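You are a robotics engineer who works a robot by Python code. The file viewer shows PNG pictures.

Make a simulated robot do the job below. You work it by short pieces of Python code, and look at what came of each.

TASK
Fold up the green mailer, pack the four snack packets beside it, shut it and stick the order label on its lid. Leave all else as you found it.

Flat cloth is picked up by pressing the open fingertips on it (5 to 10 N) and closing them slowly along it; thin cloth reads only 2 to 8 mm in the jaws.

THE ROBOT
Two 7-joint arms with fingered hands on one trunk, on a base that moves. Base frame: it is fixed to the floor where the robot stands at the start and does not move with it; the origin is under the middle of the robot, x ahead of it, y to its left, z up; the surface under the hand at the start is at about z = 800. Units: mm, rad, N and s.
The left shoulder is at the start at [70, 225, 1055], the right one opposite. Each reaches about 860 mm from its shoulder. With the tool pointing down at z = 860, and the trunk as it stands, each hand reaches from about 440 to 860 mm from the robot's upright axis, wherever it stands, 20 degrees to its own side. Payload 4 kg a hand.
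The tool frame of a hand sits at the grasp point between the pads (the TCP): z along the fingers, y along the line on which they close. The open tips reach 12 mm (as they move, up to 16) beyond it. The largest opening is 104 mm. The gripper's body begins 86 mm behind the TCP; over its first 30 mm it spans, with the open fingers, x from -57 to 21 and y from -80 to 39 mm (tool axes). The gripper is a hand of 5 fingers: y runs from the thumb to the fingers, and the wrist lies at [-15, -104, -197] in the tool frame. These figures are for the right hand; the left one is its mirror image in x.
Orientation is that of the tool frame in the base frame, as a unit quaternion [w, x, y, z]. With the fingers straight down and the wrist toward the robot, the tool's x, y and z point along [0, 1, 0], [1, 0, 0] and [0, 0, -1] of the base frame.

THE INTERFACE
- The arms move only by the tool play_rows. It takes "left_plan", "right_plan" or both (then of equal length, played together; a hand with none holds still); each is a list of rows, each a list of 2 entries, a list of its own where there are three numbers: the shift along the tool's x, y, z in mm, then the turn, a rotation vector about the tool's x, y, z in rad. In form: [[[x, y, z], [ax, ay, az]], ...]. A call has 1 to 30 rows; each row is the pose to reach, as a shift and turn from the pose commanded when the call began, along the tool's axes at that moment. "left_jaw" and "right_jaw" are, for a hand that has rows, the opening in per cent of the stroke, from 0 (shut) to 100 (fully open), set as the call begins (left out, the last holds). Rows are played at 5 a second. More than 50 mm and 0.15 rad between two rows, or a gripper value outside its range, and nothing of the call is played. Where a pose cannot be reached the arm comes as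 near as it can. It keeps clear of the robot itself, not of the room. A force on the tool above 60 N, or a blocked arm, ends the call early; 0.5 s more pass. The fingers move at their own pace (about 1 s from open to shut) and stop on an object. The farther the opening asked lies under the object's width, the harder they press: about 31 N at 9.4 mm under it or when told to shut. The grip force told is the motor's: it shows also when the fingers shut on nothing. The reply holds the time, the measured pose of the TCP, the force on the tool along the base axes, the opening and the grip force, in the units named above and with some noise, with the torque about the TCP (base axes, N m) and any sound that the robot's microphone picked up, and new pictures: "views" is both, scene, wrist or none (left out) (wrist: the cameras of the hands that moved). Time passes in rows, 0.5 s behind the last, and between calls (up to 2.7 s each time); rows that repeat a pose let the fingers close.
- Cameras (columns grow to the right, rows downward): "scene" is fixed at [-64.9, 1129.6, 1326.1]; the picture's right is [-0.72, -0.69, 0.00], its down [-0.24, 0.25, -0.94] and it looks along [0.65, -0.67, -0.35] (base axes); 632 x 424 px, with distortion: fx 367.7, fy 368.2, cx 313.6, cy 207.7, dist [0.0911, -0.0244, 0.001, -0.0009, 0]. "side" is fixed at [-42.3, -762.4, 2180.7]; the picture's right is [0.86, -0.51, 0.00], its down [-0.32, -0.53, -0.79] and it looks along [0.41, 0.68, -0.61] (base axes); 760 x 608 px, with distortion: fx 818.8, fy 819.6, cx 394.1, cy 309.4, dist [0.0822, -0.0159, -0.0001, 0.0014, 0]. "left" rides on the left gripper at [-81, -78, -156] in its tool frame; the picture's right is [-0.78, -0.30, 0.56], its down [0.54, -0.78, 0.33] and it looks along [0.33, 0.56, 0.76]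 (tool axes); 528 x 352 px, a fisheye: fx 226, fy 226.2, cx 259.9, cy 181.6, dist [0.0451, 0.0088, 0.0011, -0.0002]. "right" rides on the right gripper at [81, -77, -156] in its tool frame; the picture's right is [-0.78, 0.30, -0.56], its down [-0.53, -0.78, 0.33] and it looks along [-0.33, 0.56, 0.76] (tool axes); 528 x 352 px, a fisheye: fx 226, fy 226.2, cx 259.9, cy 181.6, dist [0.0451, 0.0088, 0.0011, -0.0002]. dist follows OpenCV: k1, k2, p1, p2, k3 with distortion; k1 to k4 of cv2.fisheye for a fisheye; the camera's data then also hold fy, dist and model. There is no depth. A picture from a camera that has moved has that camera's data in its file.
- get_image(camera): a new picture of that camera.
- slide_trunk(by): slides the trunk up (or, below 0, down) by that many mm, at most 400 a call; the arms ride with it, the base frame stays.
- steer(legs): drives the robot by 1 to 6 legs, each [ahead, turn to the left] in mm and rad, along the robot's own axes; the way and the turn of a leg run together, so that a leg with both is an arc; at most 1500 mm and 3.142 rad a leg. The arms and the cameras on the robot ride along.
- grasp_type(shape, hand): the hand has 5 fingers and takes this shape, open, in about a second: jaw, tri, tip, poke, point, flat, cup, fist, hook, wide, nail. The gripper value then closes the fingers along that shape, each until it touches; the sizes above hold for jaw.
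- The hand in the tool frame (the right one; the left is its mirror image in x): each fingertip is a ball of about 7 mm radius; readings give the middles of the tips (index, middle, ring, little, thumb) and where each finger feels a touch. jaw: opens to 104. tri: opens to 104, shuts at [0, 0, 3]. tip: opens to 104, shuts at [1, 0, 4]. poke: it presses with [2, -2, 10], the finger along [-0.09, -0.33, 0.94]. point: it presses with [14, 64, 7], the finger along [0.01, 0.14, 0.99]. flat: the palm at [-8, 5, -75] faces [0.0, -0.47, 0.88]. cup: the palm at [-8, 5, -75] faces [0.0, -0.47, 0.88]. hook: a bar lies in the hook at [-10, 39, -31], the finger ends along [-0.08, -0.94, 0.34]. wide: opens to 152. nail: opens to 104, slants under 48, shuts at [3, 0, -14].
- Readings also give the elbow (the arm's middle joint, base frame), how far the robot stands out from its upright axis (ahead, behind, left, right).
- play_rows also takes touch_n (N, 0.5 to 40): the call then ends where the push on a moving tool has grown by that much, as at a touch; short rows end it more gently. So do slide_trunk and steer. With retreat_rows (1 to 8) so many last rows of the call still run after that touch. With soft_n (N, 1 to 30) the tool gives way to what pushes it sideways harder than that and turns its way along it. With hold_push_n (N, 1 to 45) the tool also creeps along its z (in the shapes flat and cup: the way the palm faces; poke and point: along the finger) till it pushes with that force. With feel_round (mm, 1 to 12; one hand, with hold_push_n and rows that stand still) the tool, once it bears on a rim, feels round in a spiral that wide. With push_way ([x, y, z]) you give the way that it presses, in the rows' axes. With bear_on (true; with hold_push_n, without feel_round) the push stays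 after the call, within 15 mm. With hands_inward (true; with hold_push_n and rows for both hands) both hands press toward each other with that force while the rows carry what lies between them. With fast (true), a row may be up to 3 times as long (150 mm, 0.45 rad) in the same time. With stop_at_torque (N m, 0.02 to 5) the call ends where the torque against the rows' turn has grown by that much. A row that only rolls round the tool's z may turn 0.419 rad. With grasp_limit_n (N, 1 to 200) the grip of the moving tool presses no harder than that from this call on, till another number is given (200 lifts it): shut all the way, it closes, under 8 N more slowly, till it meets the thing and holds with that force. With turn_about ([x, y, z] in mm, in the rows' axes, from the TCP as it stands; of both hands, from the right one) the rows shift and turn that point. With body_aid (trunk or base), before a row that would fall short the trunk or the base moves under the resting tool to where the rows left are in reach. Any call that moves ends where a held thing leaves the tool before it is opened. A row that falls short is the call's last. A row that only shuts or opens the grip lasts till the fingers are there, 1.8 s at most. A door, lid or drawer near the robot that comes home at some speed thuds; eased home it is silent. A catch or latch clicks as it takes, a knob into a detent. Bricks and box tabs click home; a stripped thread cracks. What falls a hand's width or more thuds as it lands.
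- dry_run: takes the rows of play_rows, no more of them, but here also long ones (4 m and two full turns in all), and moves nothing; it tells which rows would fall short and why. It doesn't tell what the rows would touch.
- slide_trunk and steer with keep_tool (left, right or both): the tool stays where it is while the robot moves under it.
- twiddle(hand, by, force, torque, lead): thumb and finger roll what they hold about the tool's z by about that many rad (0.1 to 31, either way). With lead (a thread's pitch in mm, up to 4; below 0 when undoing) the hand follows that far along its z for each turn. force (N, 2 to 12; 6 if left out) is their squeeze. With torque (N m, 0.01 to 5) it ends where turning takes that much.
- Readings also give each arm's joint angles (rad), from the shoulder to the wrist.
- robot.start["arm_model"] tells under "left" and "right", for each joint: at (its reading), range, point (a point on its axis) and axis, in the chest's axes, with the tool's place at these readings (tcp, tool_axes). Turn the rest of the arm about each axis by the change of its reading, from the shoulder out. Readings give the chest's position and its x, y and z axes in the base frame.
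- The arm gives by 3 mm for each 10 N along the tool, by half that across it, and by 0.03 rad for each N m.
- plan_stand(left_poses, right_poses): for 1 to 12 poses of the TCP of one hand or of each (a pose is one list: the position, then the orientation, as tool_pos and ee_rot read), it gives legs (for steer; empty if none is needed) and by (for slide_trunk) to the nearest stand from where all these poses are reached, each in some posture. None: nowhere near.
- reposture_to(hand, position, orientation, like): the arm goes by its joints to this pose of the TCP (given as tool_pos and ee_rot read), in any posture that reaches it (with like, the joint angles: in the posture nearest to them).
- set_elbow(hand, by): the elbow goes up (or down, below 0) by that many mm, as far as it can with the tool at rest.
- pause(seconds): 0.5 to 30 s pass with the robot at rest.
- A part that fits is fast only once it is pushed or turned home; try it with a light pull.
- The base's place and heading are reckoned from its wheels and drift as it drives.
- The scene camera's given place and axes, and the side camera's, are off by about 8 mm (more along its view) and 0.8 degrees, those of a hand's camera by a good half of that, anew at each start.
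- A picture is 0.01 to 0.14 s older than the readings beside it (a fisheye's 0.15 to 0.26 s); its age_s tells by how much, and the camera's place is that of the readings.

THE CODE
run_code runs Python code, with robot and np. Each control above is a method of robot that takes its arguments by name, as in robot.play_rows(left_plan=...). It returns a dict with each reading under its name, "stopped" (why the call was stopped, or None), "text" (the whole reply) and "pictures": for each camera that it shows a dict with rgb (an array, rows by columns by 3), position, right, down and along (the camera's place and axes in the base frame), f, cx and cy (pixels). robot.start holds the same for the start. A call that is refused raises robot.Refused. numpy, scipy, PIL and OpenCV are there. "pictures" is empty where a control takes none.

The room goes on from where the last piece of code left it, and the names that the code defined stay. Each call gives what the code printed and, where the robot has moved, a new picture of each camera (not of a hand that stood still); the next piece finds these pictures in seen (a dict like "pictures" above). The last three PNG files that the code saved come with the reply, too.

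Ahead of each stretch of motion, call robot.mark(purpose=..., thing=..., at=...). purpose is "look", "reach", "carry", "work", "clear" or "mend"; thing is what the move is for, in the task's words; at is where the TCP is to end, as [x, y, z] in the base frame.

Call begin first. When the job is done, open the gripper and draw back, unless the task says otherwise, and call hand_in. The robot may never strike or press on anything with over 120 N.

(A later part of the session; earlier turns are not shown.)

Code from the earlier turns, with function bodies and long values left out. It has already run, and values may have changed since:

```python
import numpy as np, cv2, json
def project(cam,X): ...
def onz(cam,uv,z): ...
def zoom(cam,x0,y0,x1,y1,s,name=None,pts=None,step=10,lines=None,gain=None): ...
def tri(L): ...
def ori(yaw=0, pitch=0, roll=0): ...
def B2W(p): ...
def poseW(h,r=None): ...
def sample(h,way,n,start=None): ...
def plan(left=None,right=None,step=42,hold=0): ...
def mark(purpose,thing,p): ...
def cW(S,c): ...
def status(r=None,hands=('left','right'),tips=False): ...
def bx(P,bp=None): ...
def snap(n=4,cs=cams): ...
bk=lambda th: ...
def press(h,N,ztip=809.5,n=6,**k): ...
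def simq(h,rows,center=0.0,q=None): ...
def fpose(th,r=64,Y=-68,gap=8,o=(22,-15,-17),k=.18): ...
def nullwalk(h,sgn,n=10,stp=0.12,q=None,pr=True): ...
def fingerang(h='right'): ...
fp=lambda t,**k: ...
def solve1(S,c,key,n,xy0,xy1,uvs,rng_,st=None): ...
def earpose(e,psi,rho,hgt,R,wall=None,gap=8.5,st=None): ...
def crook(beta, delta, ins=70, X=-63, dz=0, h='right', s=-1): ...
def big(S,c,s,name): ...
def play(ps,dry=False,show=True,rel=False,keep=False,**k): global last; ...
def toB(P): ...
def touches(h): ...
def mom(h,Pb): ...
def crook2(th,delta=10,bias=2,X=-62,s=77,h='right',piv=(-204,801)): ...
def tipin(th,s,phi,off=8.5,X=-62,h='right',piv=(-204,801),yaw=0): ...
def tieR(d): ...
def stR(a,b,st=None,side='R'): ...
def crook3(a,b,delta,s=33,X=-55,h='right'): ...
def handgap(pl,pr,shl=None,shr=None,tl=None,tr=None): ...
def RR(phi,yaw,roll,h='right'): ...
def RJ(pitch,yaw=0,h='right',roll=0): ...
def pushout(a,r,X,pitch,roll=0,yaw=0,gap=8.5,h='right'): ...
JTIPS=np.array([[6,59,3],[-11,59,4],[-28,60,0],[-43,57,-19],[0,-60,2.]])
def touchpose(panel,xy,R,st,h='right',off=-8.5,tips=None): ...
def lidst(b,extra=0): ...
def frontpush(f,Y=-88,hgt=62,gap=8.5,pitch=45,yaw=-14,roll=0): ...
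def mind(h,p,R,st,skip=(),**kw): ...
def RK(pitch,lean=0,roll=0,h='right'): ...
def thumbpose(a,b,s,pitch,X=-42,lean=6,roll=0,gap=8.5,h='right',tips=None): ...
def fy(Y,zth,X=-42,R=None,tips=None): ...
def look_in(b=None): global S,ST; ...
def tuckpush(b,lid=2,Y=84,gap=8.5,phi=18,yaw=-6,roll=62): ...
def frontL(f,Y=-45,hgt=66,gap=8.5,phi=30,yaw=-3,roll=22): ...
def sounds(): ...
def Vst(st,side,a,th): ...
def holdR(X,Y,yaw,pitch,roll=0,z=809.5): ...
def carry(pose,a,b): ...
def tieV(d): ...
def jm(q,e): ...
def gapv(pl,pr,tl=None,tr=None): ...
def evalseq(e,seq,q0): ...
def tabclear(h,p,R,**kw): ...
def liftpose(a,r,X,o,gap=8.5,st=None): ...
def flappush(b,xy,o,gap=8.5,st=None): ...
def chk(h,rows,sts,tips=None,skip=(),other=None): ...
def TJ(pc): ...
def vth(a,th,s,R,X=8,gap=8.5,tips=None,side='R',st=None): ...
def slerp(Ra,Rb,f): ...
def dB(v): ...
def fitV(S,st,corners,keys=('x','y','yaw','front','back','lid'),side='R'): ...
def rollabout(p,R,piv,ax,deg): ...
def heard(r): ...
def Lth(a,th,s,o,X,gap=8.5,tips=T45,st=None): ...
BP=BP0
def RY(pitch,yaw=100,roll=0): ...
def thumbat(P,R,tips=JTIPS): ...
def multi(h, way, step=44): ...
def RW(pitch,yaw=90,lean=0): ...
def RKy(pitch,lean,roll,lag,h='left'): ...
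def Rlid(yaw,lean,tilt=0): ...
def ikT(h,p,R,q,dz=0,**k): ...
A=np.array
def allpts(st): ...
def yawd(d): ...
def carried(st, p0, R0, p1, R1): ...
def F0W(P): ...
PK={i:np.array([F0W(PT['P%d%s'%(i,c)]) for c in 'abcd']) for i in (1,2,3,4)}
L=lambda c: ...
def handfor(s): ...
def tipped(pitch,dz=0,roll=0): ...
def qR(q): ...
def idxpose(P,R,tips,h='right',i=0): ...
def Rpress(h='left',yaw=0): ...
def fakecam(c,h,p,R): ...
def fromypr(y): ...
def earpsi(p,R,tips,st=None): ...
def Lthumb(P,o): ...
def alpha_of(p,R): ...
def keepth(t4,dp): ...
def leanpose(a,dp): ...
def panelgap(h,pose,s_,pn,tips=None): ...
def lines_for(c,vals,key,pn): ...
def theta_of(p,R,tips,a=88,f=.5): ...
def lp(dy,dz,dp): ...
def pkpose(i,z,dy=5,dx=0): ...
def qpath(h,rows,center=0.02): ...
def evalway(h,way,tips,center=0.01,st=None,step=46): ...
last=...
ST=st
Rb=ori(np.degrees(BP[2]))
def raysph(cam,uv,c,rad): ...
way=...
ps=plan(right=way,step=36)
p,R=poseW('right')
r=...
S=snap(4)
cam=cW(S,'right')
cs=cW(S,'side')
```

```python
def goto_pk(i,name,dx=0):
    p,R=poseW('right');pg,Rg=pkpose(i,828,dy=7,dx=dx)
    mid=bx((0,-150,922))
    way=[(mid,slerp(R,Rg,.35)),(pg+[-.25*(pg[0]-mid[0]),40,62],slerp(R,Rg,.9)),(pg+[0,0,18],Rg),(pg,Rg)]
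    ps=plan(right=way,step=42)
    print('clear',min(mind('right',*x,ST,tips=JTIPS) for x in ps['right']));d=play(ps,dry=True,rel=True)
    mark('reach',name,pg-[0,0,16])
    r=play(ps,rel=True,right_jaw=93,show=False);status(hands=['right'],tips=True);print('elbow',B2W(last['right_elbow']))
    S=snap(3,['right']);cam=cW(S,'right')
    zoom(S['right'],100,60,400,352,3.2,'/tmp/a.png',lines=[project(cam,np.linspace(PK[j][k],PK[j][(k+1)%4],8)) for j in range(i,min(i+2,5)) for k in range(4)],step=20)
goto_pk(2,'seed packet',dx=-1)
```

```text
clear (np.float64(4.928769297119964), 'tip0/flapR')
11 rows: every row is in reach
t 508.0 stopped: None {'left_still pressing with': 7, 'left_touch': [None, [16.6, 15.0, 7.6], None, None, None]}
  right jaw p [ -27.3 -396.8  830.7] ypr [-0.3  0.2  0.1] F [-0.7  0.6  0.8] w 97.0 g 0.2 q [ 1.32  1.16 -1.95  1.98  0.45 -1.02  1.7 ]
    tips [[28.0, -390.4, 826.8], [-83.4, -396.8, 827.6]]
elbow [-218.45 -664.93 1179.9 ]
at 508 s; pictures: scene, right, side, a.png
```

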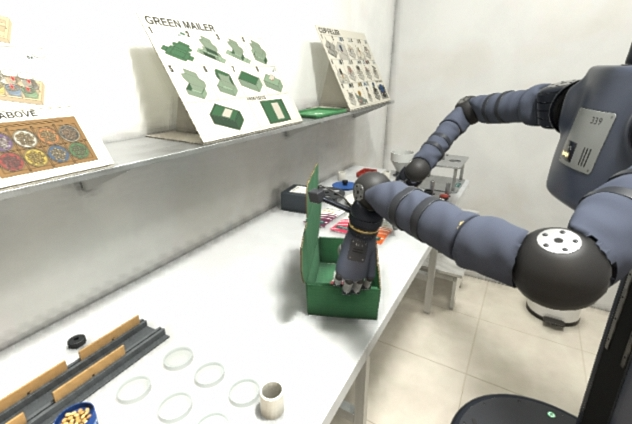

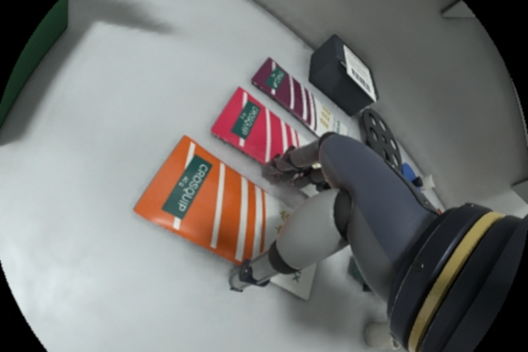

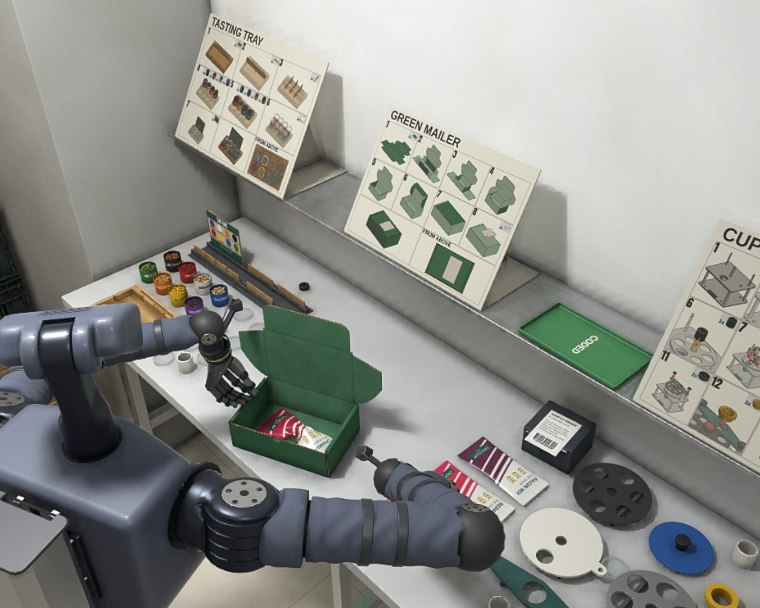

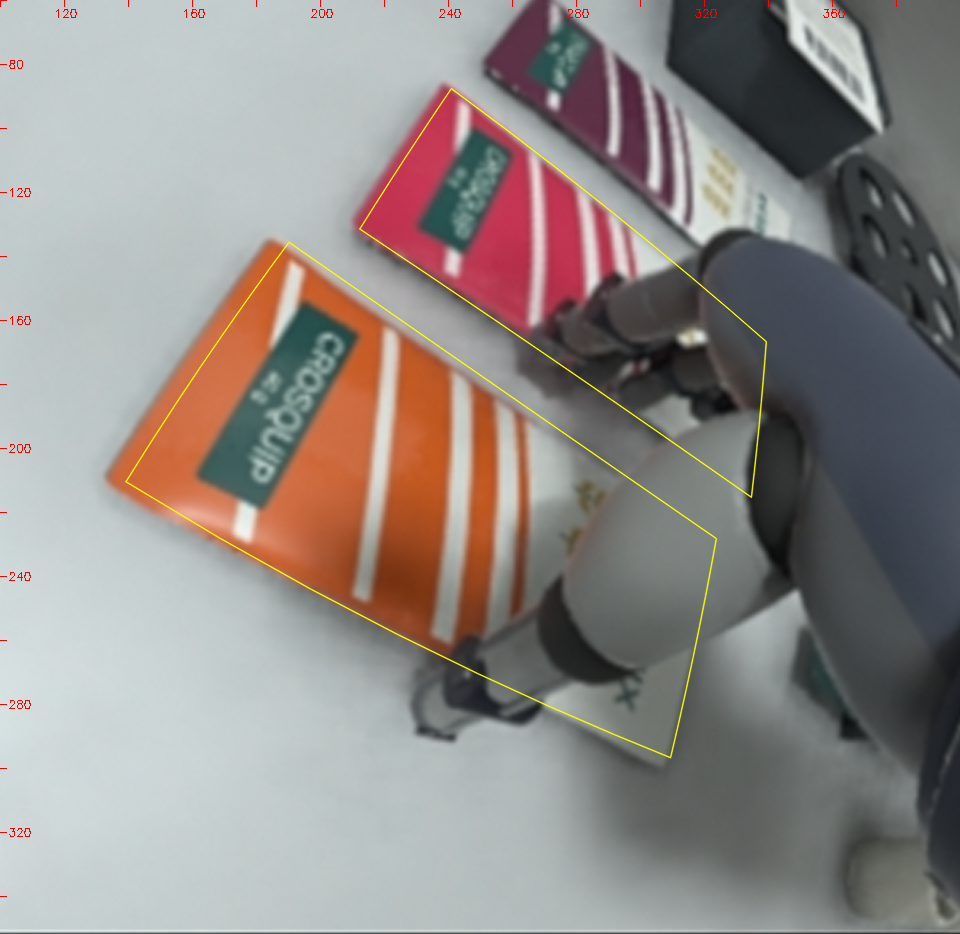

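```python
def grab(name):
    p,R=poseW('right')
    r=play({'right':sample('right',[(np.r_[p[0]+1,p[1],809.5],R)],4)},rel=True,touch_n=3,show=False);status(hands=['right'],tips=True)
    p,R=poseW('right')
    if p[2]>814: print('stopped high');return False
    r=play({'right':[(p+[0,0,1],R)]*4},rel=True,right_jaw=18,grasp_limit_n=6,show=False);status(hands=['right'],tips=True)
    return True
if grab('seed packet'):
    p,R=poseW('right')
    way=[(p+[0,0,30],R),(p+[-4,12,85],slerp(R,Rb,.15)),(p+[-8,62,128],slerp(R,Rb,.35))]
    mark('carry','seed packet',bx((-15,-4,830)))
    ps=plan(right=way,step=32)
    r=play(ps,rel=True,show=False);status(hands=['right'],tips=True);print(heard(r),toB(poseW('right')[0]))
```

```text
t 509.8 stopped: stopped in row 4 (right hand): the force on the tool changed by as much as was asked; the commanded pose now lies on the row's line, as far along as the tool got {'left_still pressing with': 7, 'left_touch': [None, [14.6, 15.2, 8.2], [31.7, 16.2, 4.2], None, None], 'right_touch': [None, [-9.0, 58.6, 12.3], None, None, None], 'stopped in row 4 (right hand)': "the force on the tool changed by as much as was asked; the commanded pose now lies on the row's line, as far along as the tool got"}
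  right jaw p [ -24.5 -393.5  811.5] ypr [-0.3  0.2  0.1] F [0.3 0.5 0.6] w 97.1 g 0.2 q [ 1.32  1.12 -1.99  1.94  0.42 -1.    1.75]
    tips [[30.8, -387.1, 807.6], [-80.6, -393.5, 808.4]]
t 511.0 stopped: None {'left_mean force': [-0.39, 0.5, 7.62], 'left_still pressing with': 7, 'left_touch': [None, [15.3, 15.2, 8.9], None, None, None], 'right_mean force': [0.31, -0.09, 1.45], 'right_touch': [None, [-6.4, 20.1, 11.5], None, None, None]}
  right jaw p [ -24.4 -393.4  811.9] ypr [-0.2  0.2  0.1] F [ 0.8 -0.9  1.7] w 30.4 g 0.1 q [ 1.32  1.12 -1.99  1.94  0.42 -1.    1.75]
    tips [[-2.5, -386.4, 808.0], [-49.8, -393.8, 808.2]]
t 513.0 stopped: None {'left_still pressing with': 7, 'left_touch': [None, [14.4, 15.3, 8.0], None, None, None]}
  right jaw p [ -31.7 -332.   941.4] ypr [ 7.6  0.1 -0.1] F [ 0.8 -0.4 -0.1] w 12.8 g 0.6 q [ 1.59  1.11 -1.88  2.13  0.75 -1.19  1.48]
    tips [[-20.1, -324.7, 938.1], [-47.1, -333.4, 938.4]]
[] [ -82.98 -289.18  941.4 ]
at 513 s; pictures: scene, right, side
```

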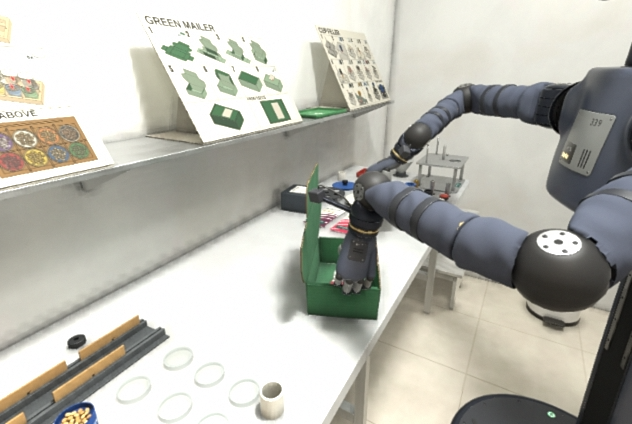

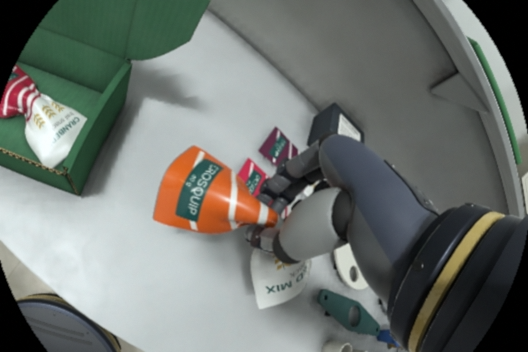

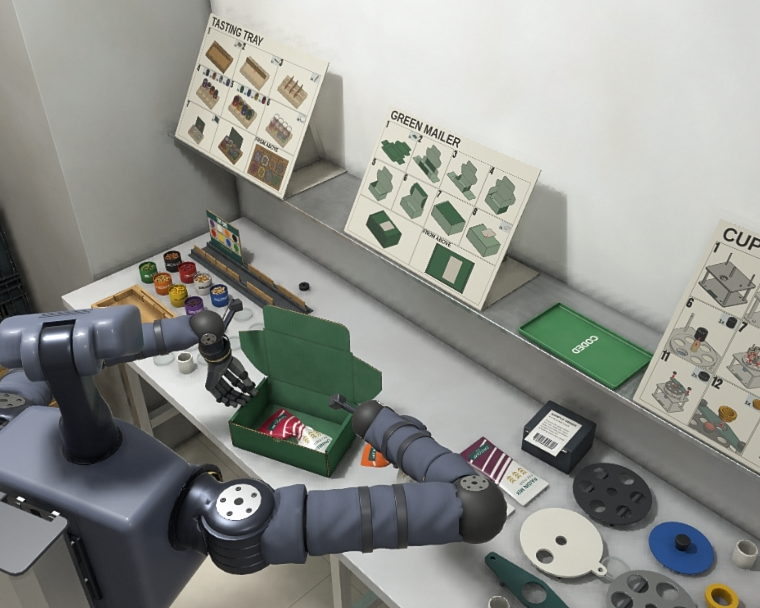

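```python
def place(name,X,z,yaw=12,Y=-2,opn=60,pre=None):
    p,R=poseW('right');Ry=ori(np.degrees(BP[2])+yaw)
    way=(pre or [(bx((-45,-190,956)),slerp(R,Ry,.5))])+[(bx((-15,-100,958)),slerp(R,Ry,.85)),(bx((X-5,-24,938)),Ry),(bx((X,Y-2,890)),Ry),(bx((X,Y,z)),Ry)]
    ps=plan(right=way,step=36)
    print('clear',min(mind('right',*x,ST,tips=TJ(15)) for x in ps['right']),min(round(gapv(poseW('left'),x,tr=TJ(15))) for x in ps['right']));play(ps,dry=True,rel=True)
    r=play(ps,rel=True,right_jaw=10,grasp_limit_n=5,show=False);status(hands=['right']);print(heard(r))
    if r['stopped']: return
    p,R=poseW('right');sh=min(0,22-X)
    mark('clear',name,bx((-5,-30,925)))
    rows=[(p+dB([sh*.4,0,0]),R),(p+dB([sh*.9,0,1]),R),(p+dB([sh,0,7]),R)]+sample('right',[(bx((min(X,15)-3,-5,890)),R),(bx((-8,-28,925)),slerp(R,Rb,.5))],4,start=(p+dB([sh,0,7]),R))
    r=play({'right':rows},rel=True,right_jaw=opn,show=False);status(tips=True);print(heard(r))
    S=snap(4);zoom(S['right'],60,90,360,352,3.2,'/tmp/a.png',gain=.8,step=20);zoom(S['side'],220,380,380,490,6,'/tmp/c.png');return S
S=place('seed packet',-3,832)
```

```text
clear (np.float64(18.642857142857178), 'tip0/base') 45
13 rows: every row is in reach
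t 517.7 stopped: None {'left_still pressing with': 7, 'left_touch': [None, [15.5, 15.3, 9.5], None, None, None]}
  right jaw p [-68.1 -39.5 831.2] ypr [34.8 -0.1  0.3] F [-0.6  0.2  0.9] w 10.4 g 0.2 q [ 1.35  0.29 -1.88  1.5   0.69 -0.96  1.39]
[]
t 520.2 stopped: None {'left_still pressing with': 7, 'left_touch': [None, [14.7, 14.6, 8.0], None, None, None]}
  left jaw p [-107.6   71.8  900.1] ypr [104.3 -39.4 -13.1] F [-0.4  0.2  8.2] w 5.5 g 0.1 q [ 1.09  0.63 -1.21  1.6   1.08 -1.49  2.48]
    tips [[-102.2, 79.5, 892.1], [-104.5, 61.5, 905.0]]
  right jaw p [-64.2 -61.  926.6] ypr [28.9 -0.2  0.1] F [-0.7  0.3 -0.2] w 61.4 g 0.0 q [ 1.53  0.37 -1.82  1.69  0.84 -1.14  1.43]
    tips [[-32.4, -37.5, 922.1], [-98.7, -80.0, 923.2]]
[]
at 520 s; pictures: scene, right, side, a.png, c.png
```

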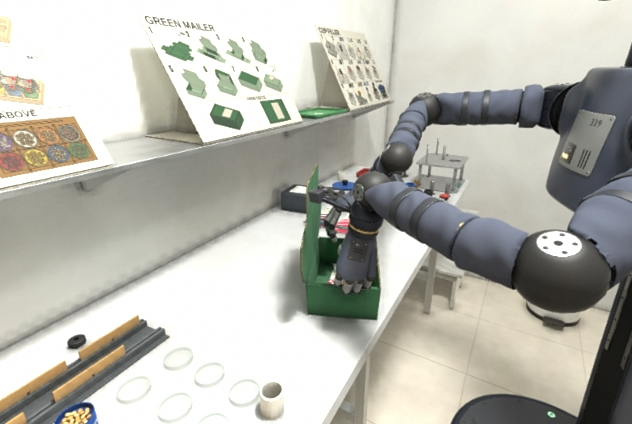

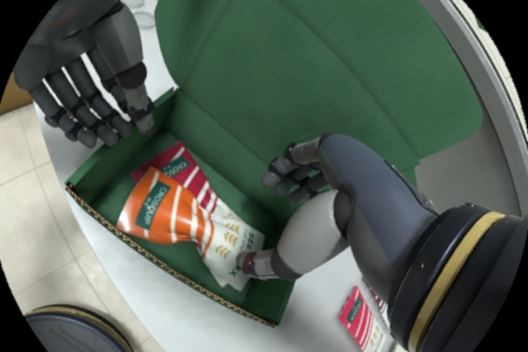

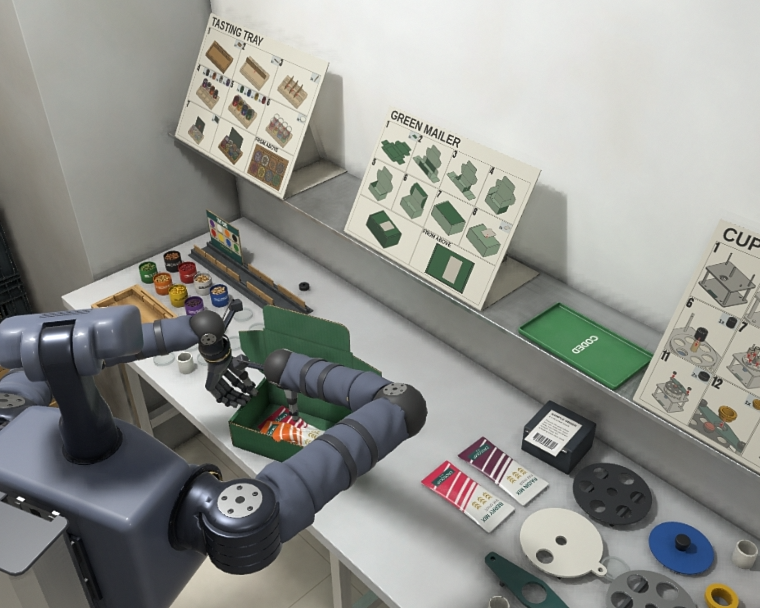

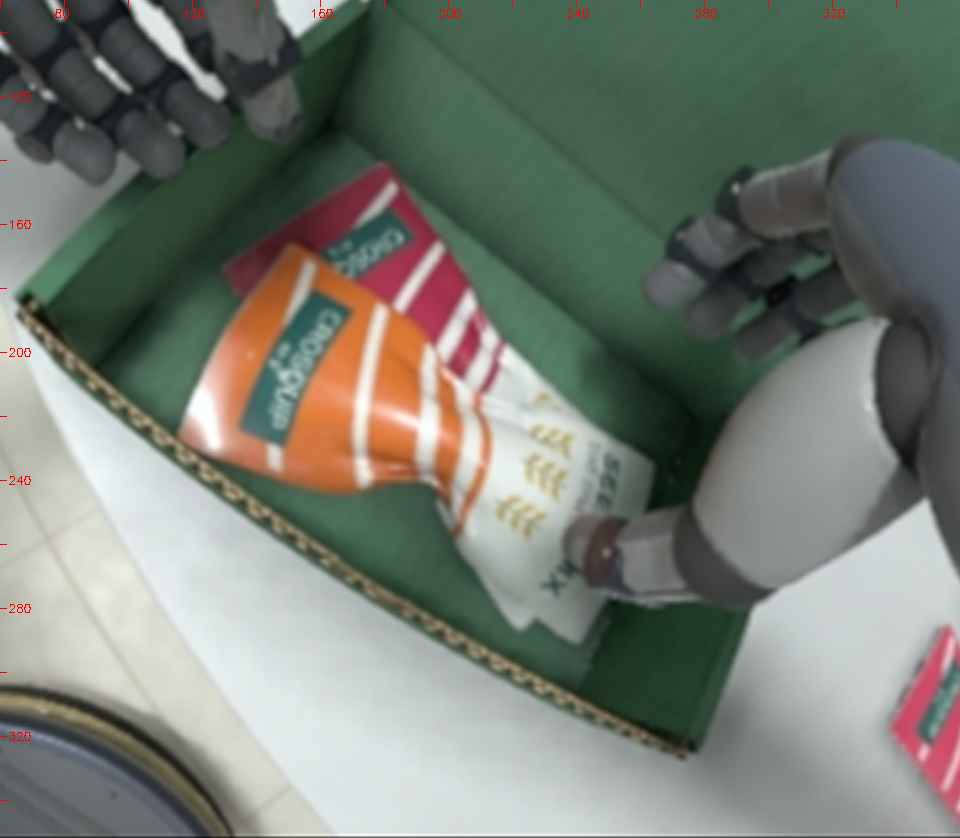

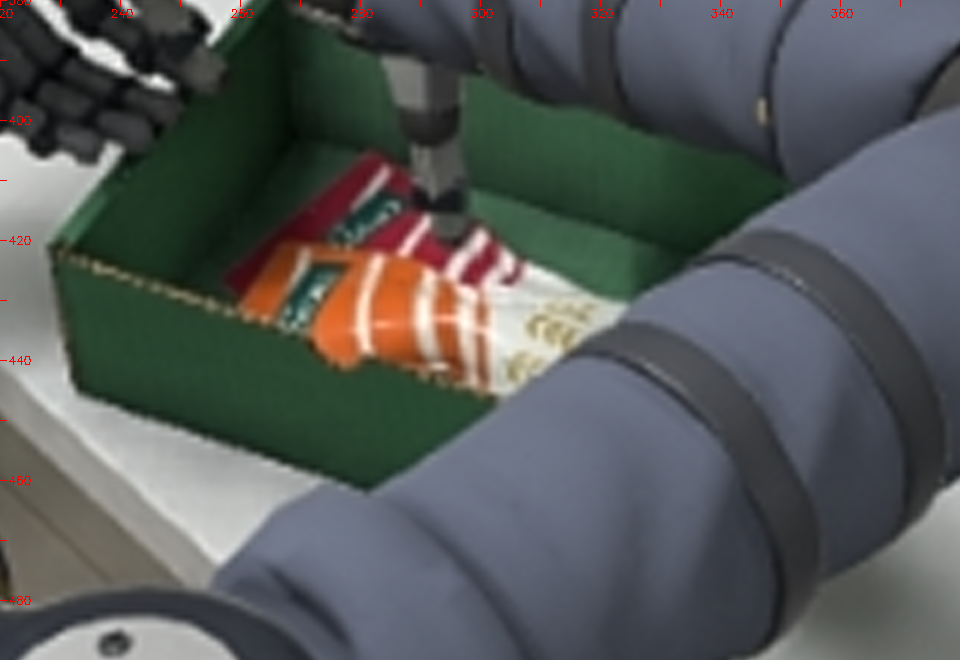

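```python
cam=cW(S,'right');cs=cW(S,'side')
for a,b in [((152,205),(271.5,430)),((151,166),(267,420.5)),((174,215),(280.5,432)),((194,220),(291,433)),((232,238),(311,435.5))]:
    X,e=tri([(cam,A([a],float)),(cs,A([b],float))]);print(toB(X).round(0),e)
print(toB(onz(cam,A([[115,227],[240,291],[265,236]],float),810)).round(0))
def goto_pk(i,name,dx=0,dy=7):
    p,R=poseW('right');pg,Rg=pkpose(i,828,dy=dy,dx=dx)
    mid=bx((-18,-165,920));mid2=bx((-10,-235,910))
    way=[(mid,slerp(R,Rg,.35)),(mid2,slerp(R,Rg,.55)),(pg+[-.25*(pg[0]-mid2[0]),28,55],slerp(R,Rg,.92)),(pg+[0,0,18],Rg),(pg,Rg)]
    ps=plan(right=way,step=42)
    c=min(mind('right',*x,ST,tips=JTIPS) for x in ps['right']);print('clear',c);d=play(ps,dry=True,rel=True)
    if c[0]<8 or 'every row' not in d['text']: return
    mark('reach',name,pg-[0,0,16])
    r=play(ps,rel=True,right_jaw=93,show=False);status(hands=['right'],tips=True);print('elbow',B2W(last['right_elbow']))
    S=snap(3,['right']);cam=cW(S,'right')
    zoom(S['right'],100,60,400,352,3.2,'/tmp/a.png',lines=[project(cam,np.linspace(PK[j][k],PK[j][(k+1)%4],8)) for j in range(i,min(i+2,5)) for k in range(4)],step=20)
goto_pk(3,'berry packet',dx=-1.5)
```

```text
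[-23.  52. 825.] [array([[ 2.5, -0.4]]), array([[-1.3,  0.6]])]
[ 21.  88. 801.] [array([[-0.3,  0.1]]), array([[0.2, 0. ]])]
[-19.  27. 827.] [array([[-0.2,  0.1]]), array([[0.1, 0. ]])]
[-10.   5. 824.] [array([[-1. ,  0.4]]), array([[ 0.4, -0.3]])]
[ -4. -45. 833.] [array([[-1.8,  1. ]]), array([[ 0.8, -0.7]])]
[[-69.  74. 810.]
 [-49. -99. 810.]
 [ 39. -98. 810.]]
clear (np.float64(20.932923590586714), 'tip2/lid')
12 rows: every row is in reach
t 523.3 stopped: None {'left_still pressing with': 7, 'left_touch': [None, [16.5, 14.9, 8.2], None, None, None]}
  right jaw p [  84.8 -411.1  827.9] ypr [ 2. -0.  0.] F [ 0.4 -0.  -0.6] w 97.1 g 0.0 q [ 1.38  1.04 -1.93  1.57  0.71 -0.76  1.39]
    tips [[140.6, -402.8, 824.1], [28.5, -413.4, 825.1]]
elbow [-192.57 -636.64 1181.1 ]
at 523 s; pictures: scene, right, side, a.png
```

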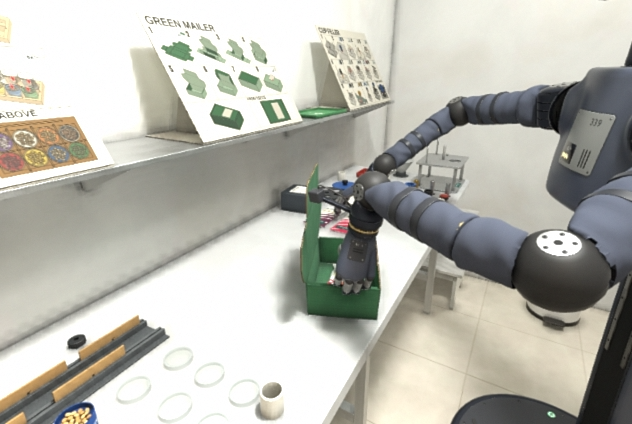

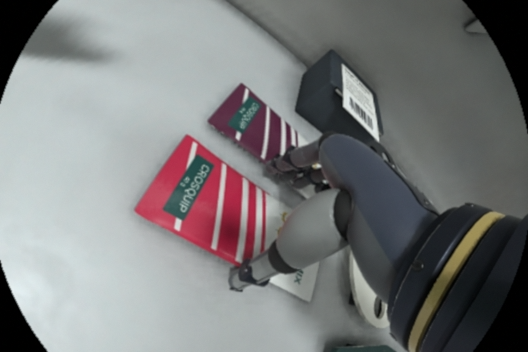

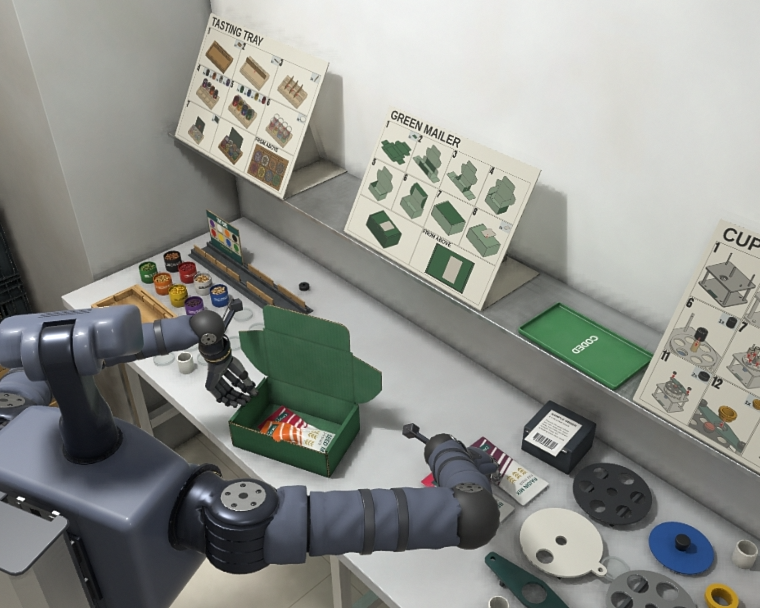

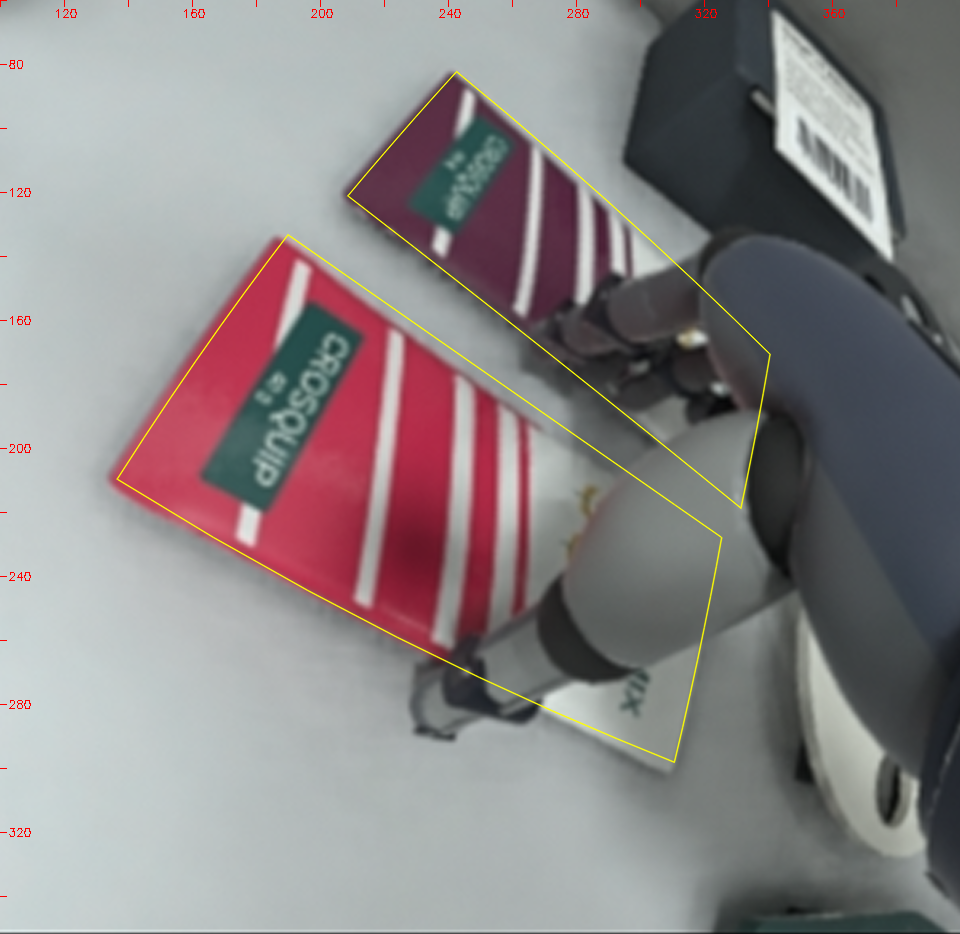

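```python
if grab('berry packet'):
    p,R=poseW('right');print(toB(p))
    way=[(p+[0,0,30],R),(p+[-12,10,85],slerp(R,Rb,.15)),(bx((-18,-335,940)),slerp(R,Rb,.45))]
    mark('carry','berry packet',bx((28,-2,845)))
    ps=plan(right=way,step=32)
    r=play(ps,rel=True,show=False);status(hands=['right'],tips=True);print(heard(r),toB(poseW('right')[0]))
```

```text
t 524.8 stopped: stopped in row 4 (right hand): the force on the tool changed by as much as was asked; the commanded pose now lies on the row's line, as far along as the tool got {'left_still pressing with': 7, 'left_touch': [None, [15.5, 14.7, 7.9], None, None, None], 'stopped in row 4 (right hand)': "the force on the tool changed by as much as was asked; the commanded pose now lies on the row's line, as far along as the tool got"}
  right jaw p [  85.4 -409.3  811.4] ypr [2.  0.1 0.1] F [-0.   0.3 -0.1] w 97.1 g 0.1 q [ 1.34  1.02 -1.92  1.53  0.68 -0.74  1.41]
    tips [[141.3, -401.0, 807.7], [29.2, -411.6, 808.5]]
t 526.1 stopped: None {'left_mean force': [-0.03, 0.47, 6.71], 'left_still pressing with': 7, 'left_touch': [None, [15.5, 14.6, 7.9], None, None, None], 'right_mean force': [-0.18, 0.05, -0.08]}
  right jaw p [  83.1 -411.4  812.9] ypr [2.  0.1 0.1] F [ 0.1 -0.  -0.5] w 24.6 g 0.8 q [ 1.34  1.02 -1.92  1.54  0.68 -0.75  1.41]
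    tips [[102.4, -404.8, 807.4], [60.7, -412.1, 809.1]]
[  -7.92 -406.91  812.9 ]
t 528.2 stopped: stopped in row 7 (right hand): the held thing left the tool; the commanded pose is now the measured one {'left_still pressing with': 7, 'left_touch': [None, [14.6, 14.2, 9.7], None, None, None], 'stopped in row 7 (right hand)': 'the held thing left the tool; the commanded pose is now the measured one'}
  right jaw p [  52.1 -365.4  933.5] ypr [10.1  0.1 -0.2] F [0.1 0.1 0.6] w 17.8 g 0.0 q [ 1.55  1.11 -1.84  1.83  0.86 -0.97  1.2 ]
    tips [[66.7, -356.4, 929.3], [34.4, -368.5, 931.2]]
['stopped in row 7 (right hand): the held thing left the tool; the commanded pose is now the measured one'] [ -18.67 -352.51  933.5 ]
at 528 s; pictures: scene, right, side
```

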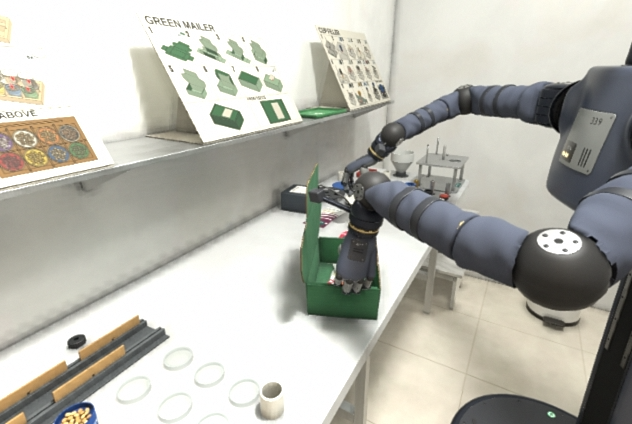

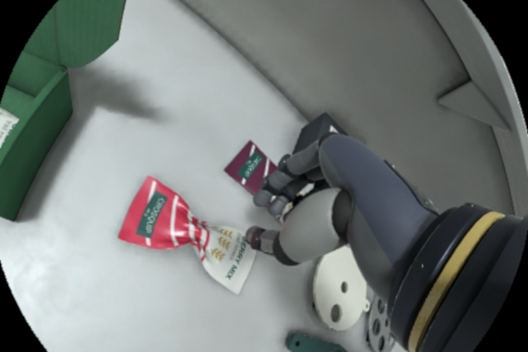

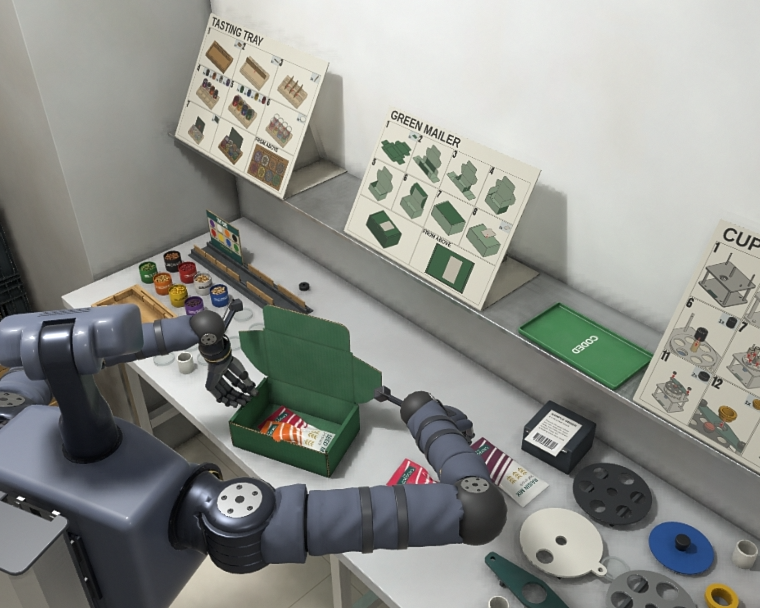

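```python
S=snap(4);cam=cW(S,'right')
zoom(S['right'],100,150,280,310,5.5,'/tmp/a.png',gain=.9)
print(onz(cam,A([[149,177],[118,237],[238,294],[256,252]],float),805).round(0),onz(cam,A([[198,238],[205,222],[192,246]],float),814).round(0))
```

```text
[[  61. -257.  805.]
 [ -21. -279.  805.]
 [  12. -445.  805.]
 [  78. -438.  805.]] [[  39. -355.  814.]
 [  62. -350.  814.]
 [  26. -354.  814.]]
at 528 s; pictures: a.png
```

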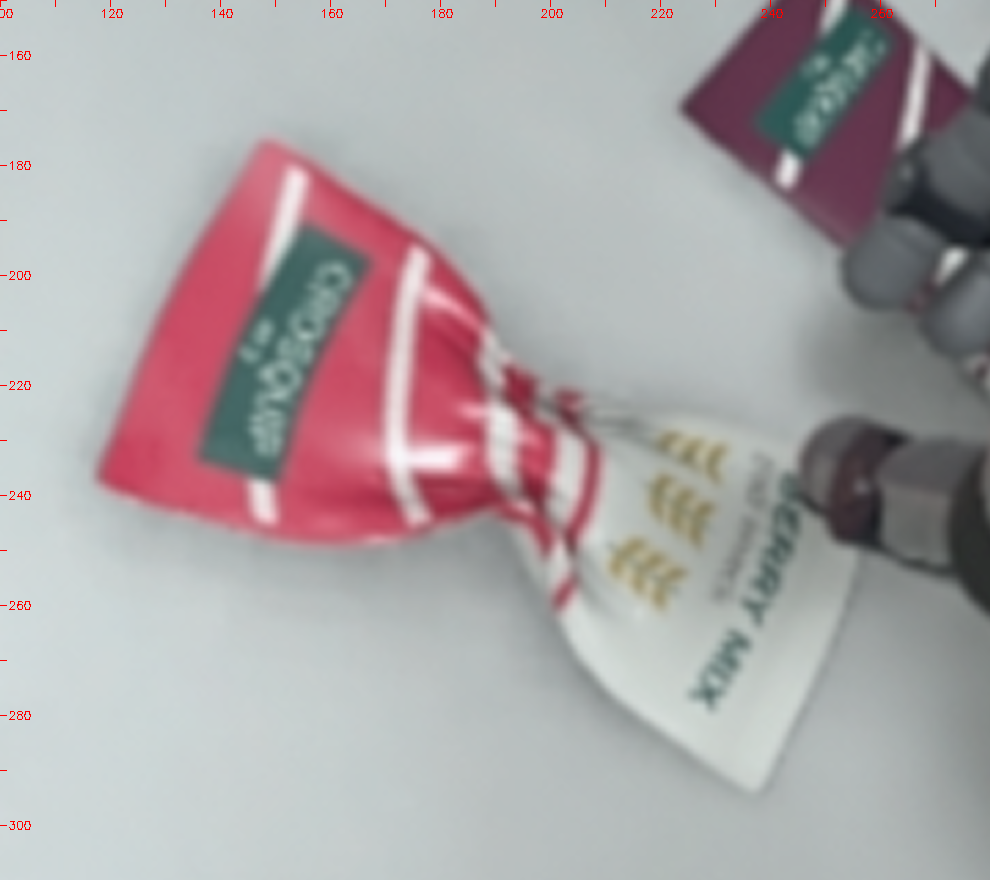

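```python
pg=A([46,-352,828.]);Rg=ori(11)
mark('mend','berry packet',pg-[0,0,16])
r=play(plan(right=[(pg+[1,-2,40],Rg),(pg,Rg)],step=34),rel=True,right_jaw=82,show=False);status(hands=['right'],tips=True)
def grab(name):
    p,R=poseW('right')
    r=play({'right':sample('right',[(np.r_[p[0],p[1],809.5],R)],4)},rel=True,touch_n=3,show=False);status(hands=['right'],tips=True)
    p,R=poseW('right')
    if p[2]>814: print('stopped high');return False
    r=play({'right':[(p+[0,0,.3],R)]*7},rel=True,right_jaw=0,grasp_limit_n=8,show=False);status(hands=['right'],tips=True)
    return True
grab('berry packet')
```

```text
t 529.6 stopped: None {'left_still pressing with': 7, 'left_touch': [None, [14.7, 15.2, 8.8], None, None, None]}
  right jaw p [  46.2 -352.1  827.2] ypr [11.  -0.   0.3] F [0.4 0.3 0.1] w 86.0 g 0.0 q [ 1.33  1.   -1.88  1.68  0.63 -0.8   1.38]
    tips [[94.1, -336.0, 823.1], [-4.0, -361.8, 823.7]]
t 531.2 stopped: stopped in row 4 (right hand): the force on the tool changed by as much as was asked; the commanded pose now lies on the row's line, as far along as the tool got {'left_still pressing with': 7, 'left_touch': [None, [16.6, 15.3, 8.3], None, None, None], 'stopped in row 4 (right hand)': "the force on the tool changed by as much as was asked; the commanded pose now lies on the row's line, as far along as the tool got"}
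  right jaw p [  46.9 -352.3  811.9] ypr [11.  -0.   0.3] F [-0.  -0.4 -0.5] w 86.1 g 0.0 q [ 1.29  0.98 -1.87  1.66  0.6  -0.79  1.4 ]
    tips [[94.8, -336.2, 807.8], [-3.4, -362.0, 808.4]]
t 534.5 stopped: None {'left_mean force': [-0.7, 0.17, 6.49], 'left_still pressing with': 7, 'left_touch': [None, [15.1, 15.1, 8.7], None, None, None], 'right_mean force': [-0.03, -0.02, 1.0], 'right_touch': [None, None, None, None, [3.1, -19.2, 13.1]]}
  right jaw p [  46.  -351.2  813.3] ypr [11.  -0.   0.3] F [ 0.6 -0.2  1.1] w 0.0 g 6.6 q [ 1.3   0.98 -1.87  1.66  0.6  -0.79  1.4 ]
    tips [[49.8, -344.0, 808.2], [31.4, -353.6, 809.5]]
at 535 s; pictures: scene, right, side
```

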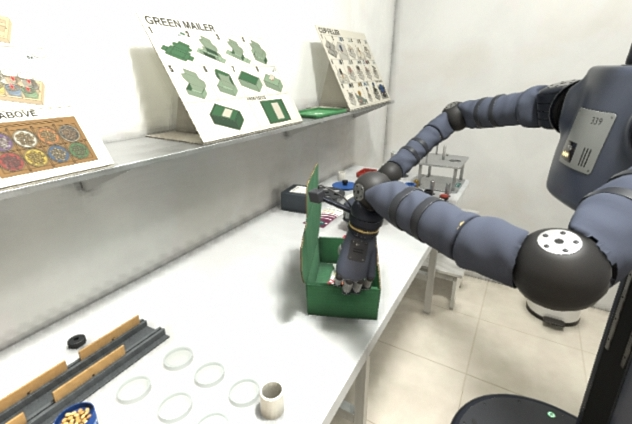

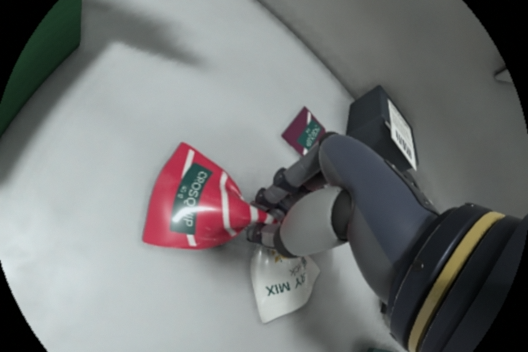

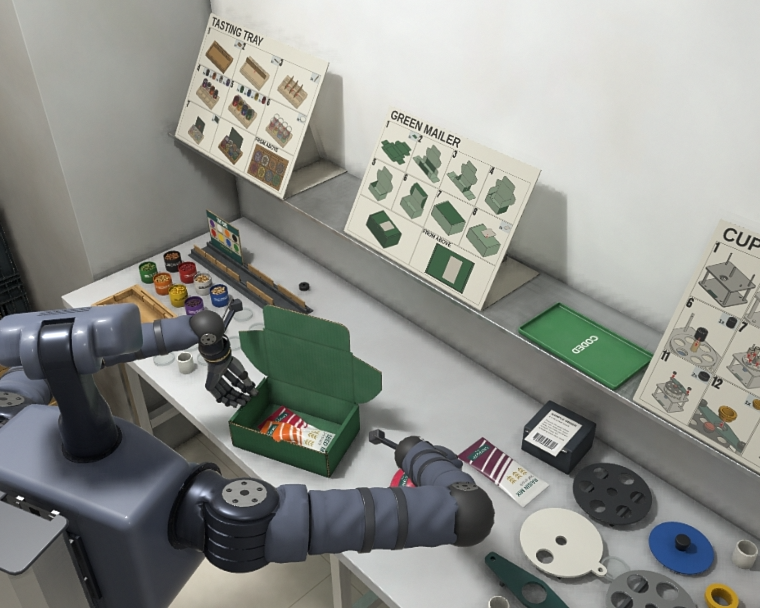

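```python
p,R=poseW('right');print(toB(p))
way=[(p+[0,0,30],R),(p+dB([0,8,85]),slerp(R,Rb,.3)),(bx((-15,-285,945)),slerp(R,Rb,.8))]
mark('carry','berry packet',bx((32,-2,845)))
ps=plan(right=way,step=30)
r=play(ps,rel=True,show=False);status(hands=['right'],tips=True);print(heard(r),toB(poseW('right')[0]))
S=snap(2,['right']);cam=cW(S,'right');p,R=poseW('right')
zoom(S['right'],120,120,340,340,4,'/tmp/a.png');
```

```text
[ -18.75 -337.03  813.3 ]
t 536.9 stopped: None {'left_still pressing with': 7, 'left_touch': [None, [15.9, 15.2, 9.0], None, None, None]}
  right jaw p [  31.  -301.1  943.8] ypr [20.2 -0.1 -0.2] F [ 1.1 -0.5  0. ] w 0.0 g 7.8 q [ 1.57  1.01 -1.82  1.86  0.9  -0.97  1.12]
    tips [[32.2, -293.5, 938.2], [19.9, -306.2, 940.0]]
[] [ -13.17 -285.07  943.8 ]
at 537 s; pictures: scene, right, side, a.png
```

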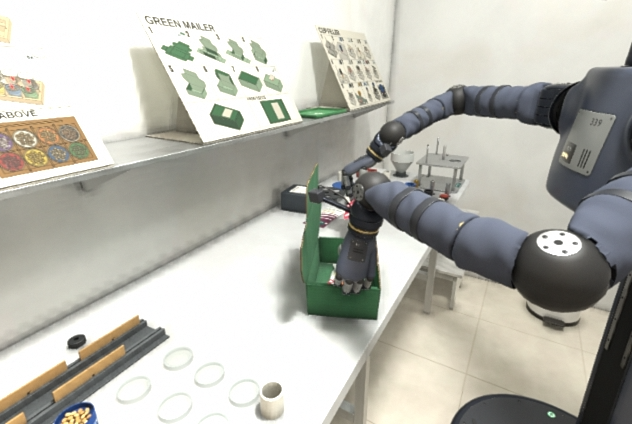

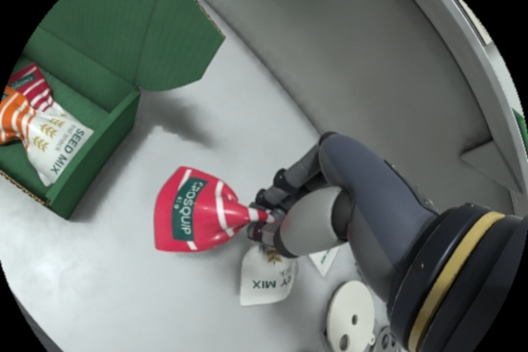

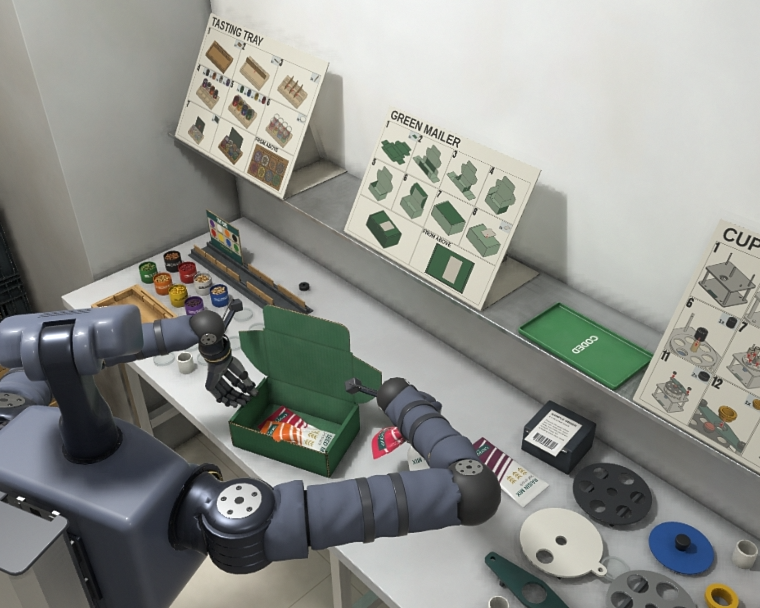

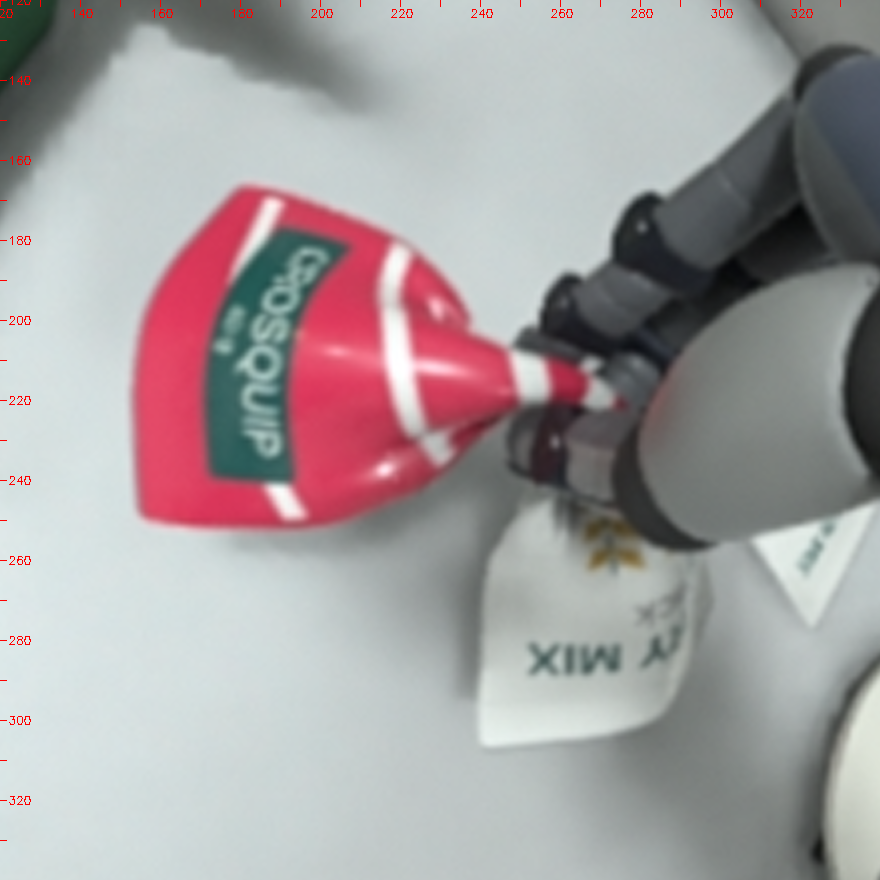

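```python
def place(name,X,z,yaw=12,Y=-2,opn=60,pre=None,pitch=0):
    p,R=poseW('right');Ry=ori(np.degrees(BP[2])+yaw,pitch)
    way=(pre or [(bx((-12,-190,958)),slerp(R,Ry,.5))])+[(bx((-5,-100,960)),slerp(R,Ry,.85)),(bx((X-10,-24,940)),Ry),(bx((X-1,Y-2,895)),Ry),(bx((X,Y,z)),Ry)]
    ps=plan(right=way,step=34)
    print('clear',min(mind('right',*x,ST,tips=TJ(5)) for x in ps['right']),min(round(gapv(poseW('left'),x,tr=TJ(5))) for x in ps['right']));play(ps,dry=True,rel=True)
    r=play(ps,rel=True,show=False);status(hands=['right']);print(heard(r))
    if r['stopped']: return
    p,R=poseW('right');sh=min(0,22-X)
    mark('clear',name,bx((-8,-28,925)))
    rows=[(p+dB([sh*.4,0,0]),R),(p+dB([sh*.9,0,1]),R),(p+dB([sh,0,7]),R)]+sample('right',[(bx((min(X,15)-3,-5,893)),R),(bx((-8,-28,925)),slerp(R,Rb,.5))],4,start=(p+dB([sh,0,7]),R))
    r=play({'right':rows},rel=True,right_jaw=opn,show=False);status(tips=True);print(heard(r))
    S=snap(4);zoom(S['right'],60,90,360,352,3.2,'/tmp/a.png',gain=.8,step=20);zoom(S['side'],220,380,380,490,6,'/tmp/c.png');return S
S=place('berry packet',34,842,yaw=6,pitch=8,opn=52)
```

```text
clear (np.float64(8.113619761231298), 'f2/lid') 30
13 rows: every row is in reach
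t 543.7 stopped: None {'left_still pressing with': 7, 'left_touch': [None, [15.4, 15.0, 7.7], None, None, None]}
  right jaw p [-40.2 -21.  843.2] ypr [28.9  8.  -0. ] F [ 0.4 -0.   0.7] w 0.0 g 7.5 q [ 1.3   0.24 -1.83  1.44  0.49 -1.03  1.53]
[]
t 545.8 stopped: None {'left_still pressing with': 7, 'left_touch': [None, [14.3, 14.9, 9.3], None, None, None]}
  left jaw p [-107.6   72.   900.5] ypr [104.3 -39.3 -13.2] F [-0.8  0.3  7.3] w 4.6 g 0.0 q [ 1.08  0.63 -1.22  1.6   1.07 -1.48  2.48]
    tips [[-102.2, 79.7, 892.6], [-104.6, 61.7, 905.4]]
  right jaw p [-61.  -65.5 925.8] ypr [25.9  4.1  0.1] F [ 0.4  0.4 -0.5] w 52.6 g 0.0 q [ 1.45  0.39 -1.76  1.73  0.68 -1.22  1.5 ]
    tips [[-33.0, -45.4, 924.1], [-91.8, -80.9, 920.3]]
[]
at 546 s; pictures: scene, right, side, a.png, c.png
```

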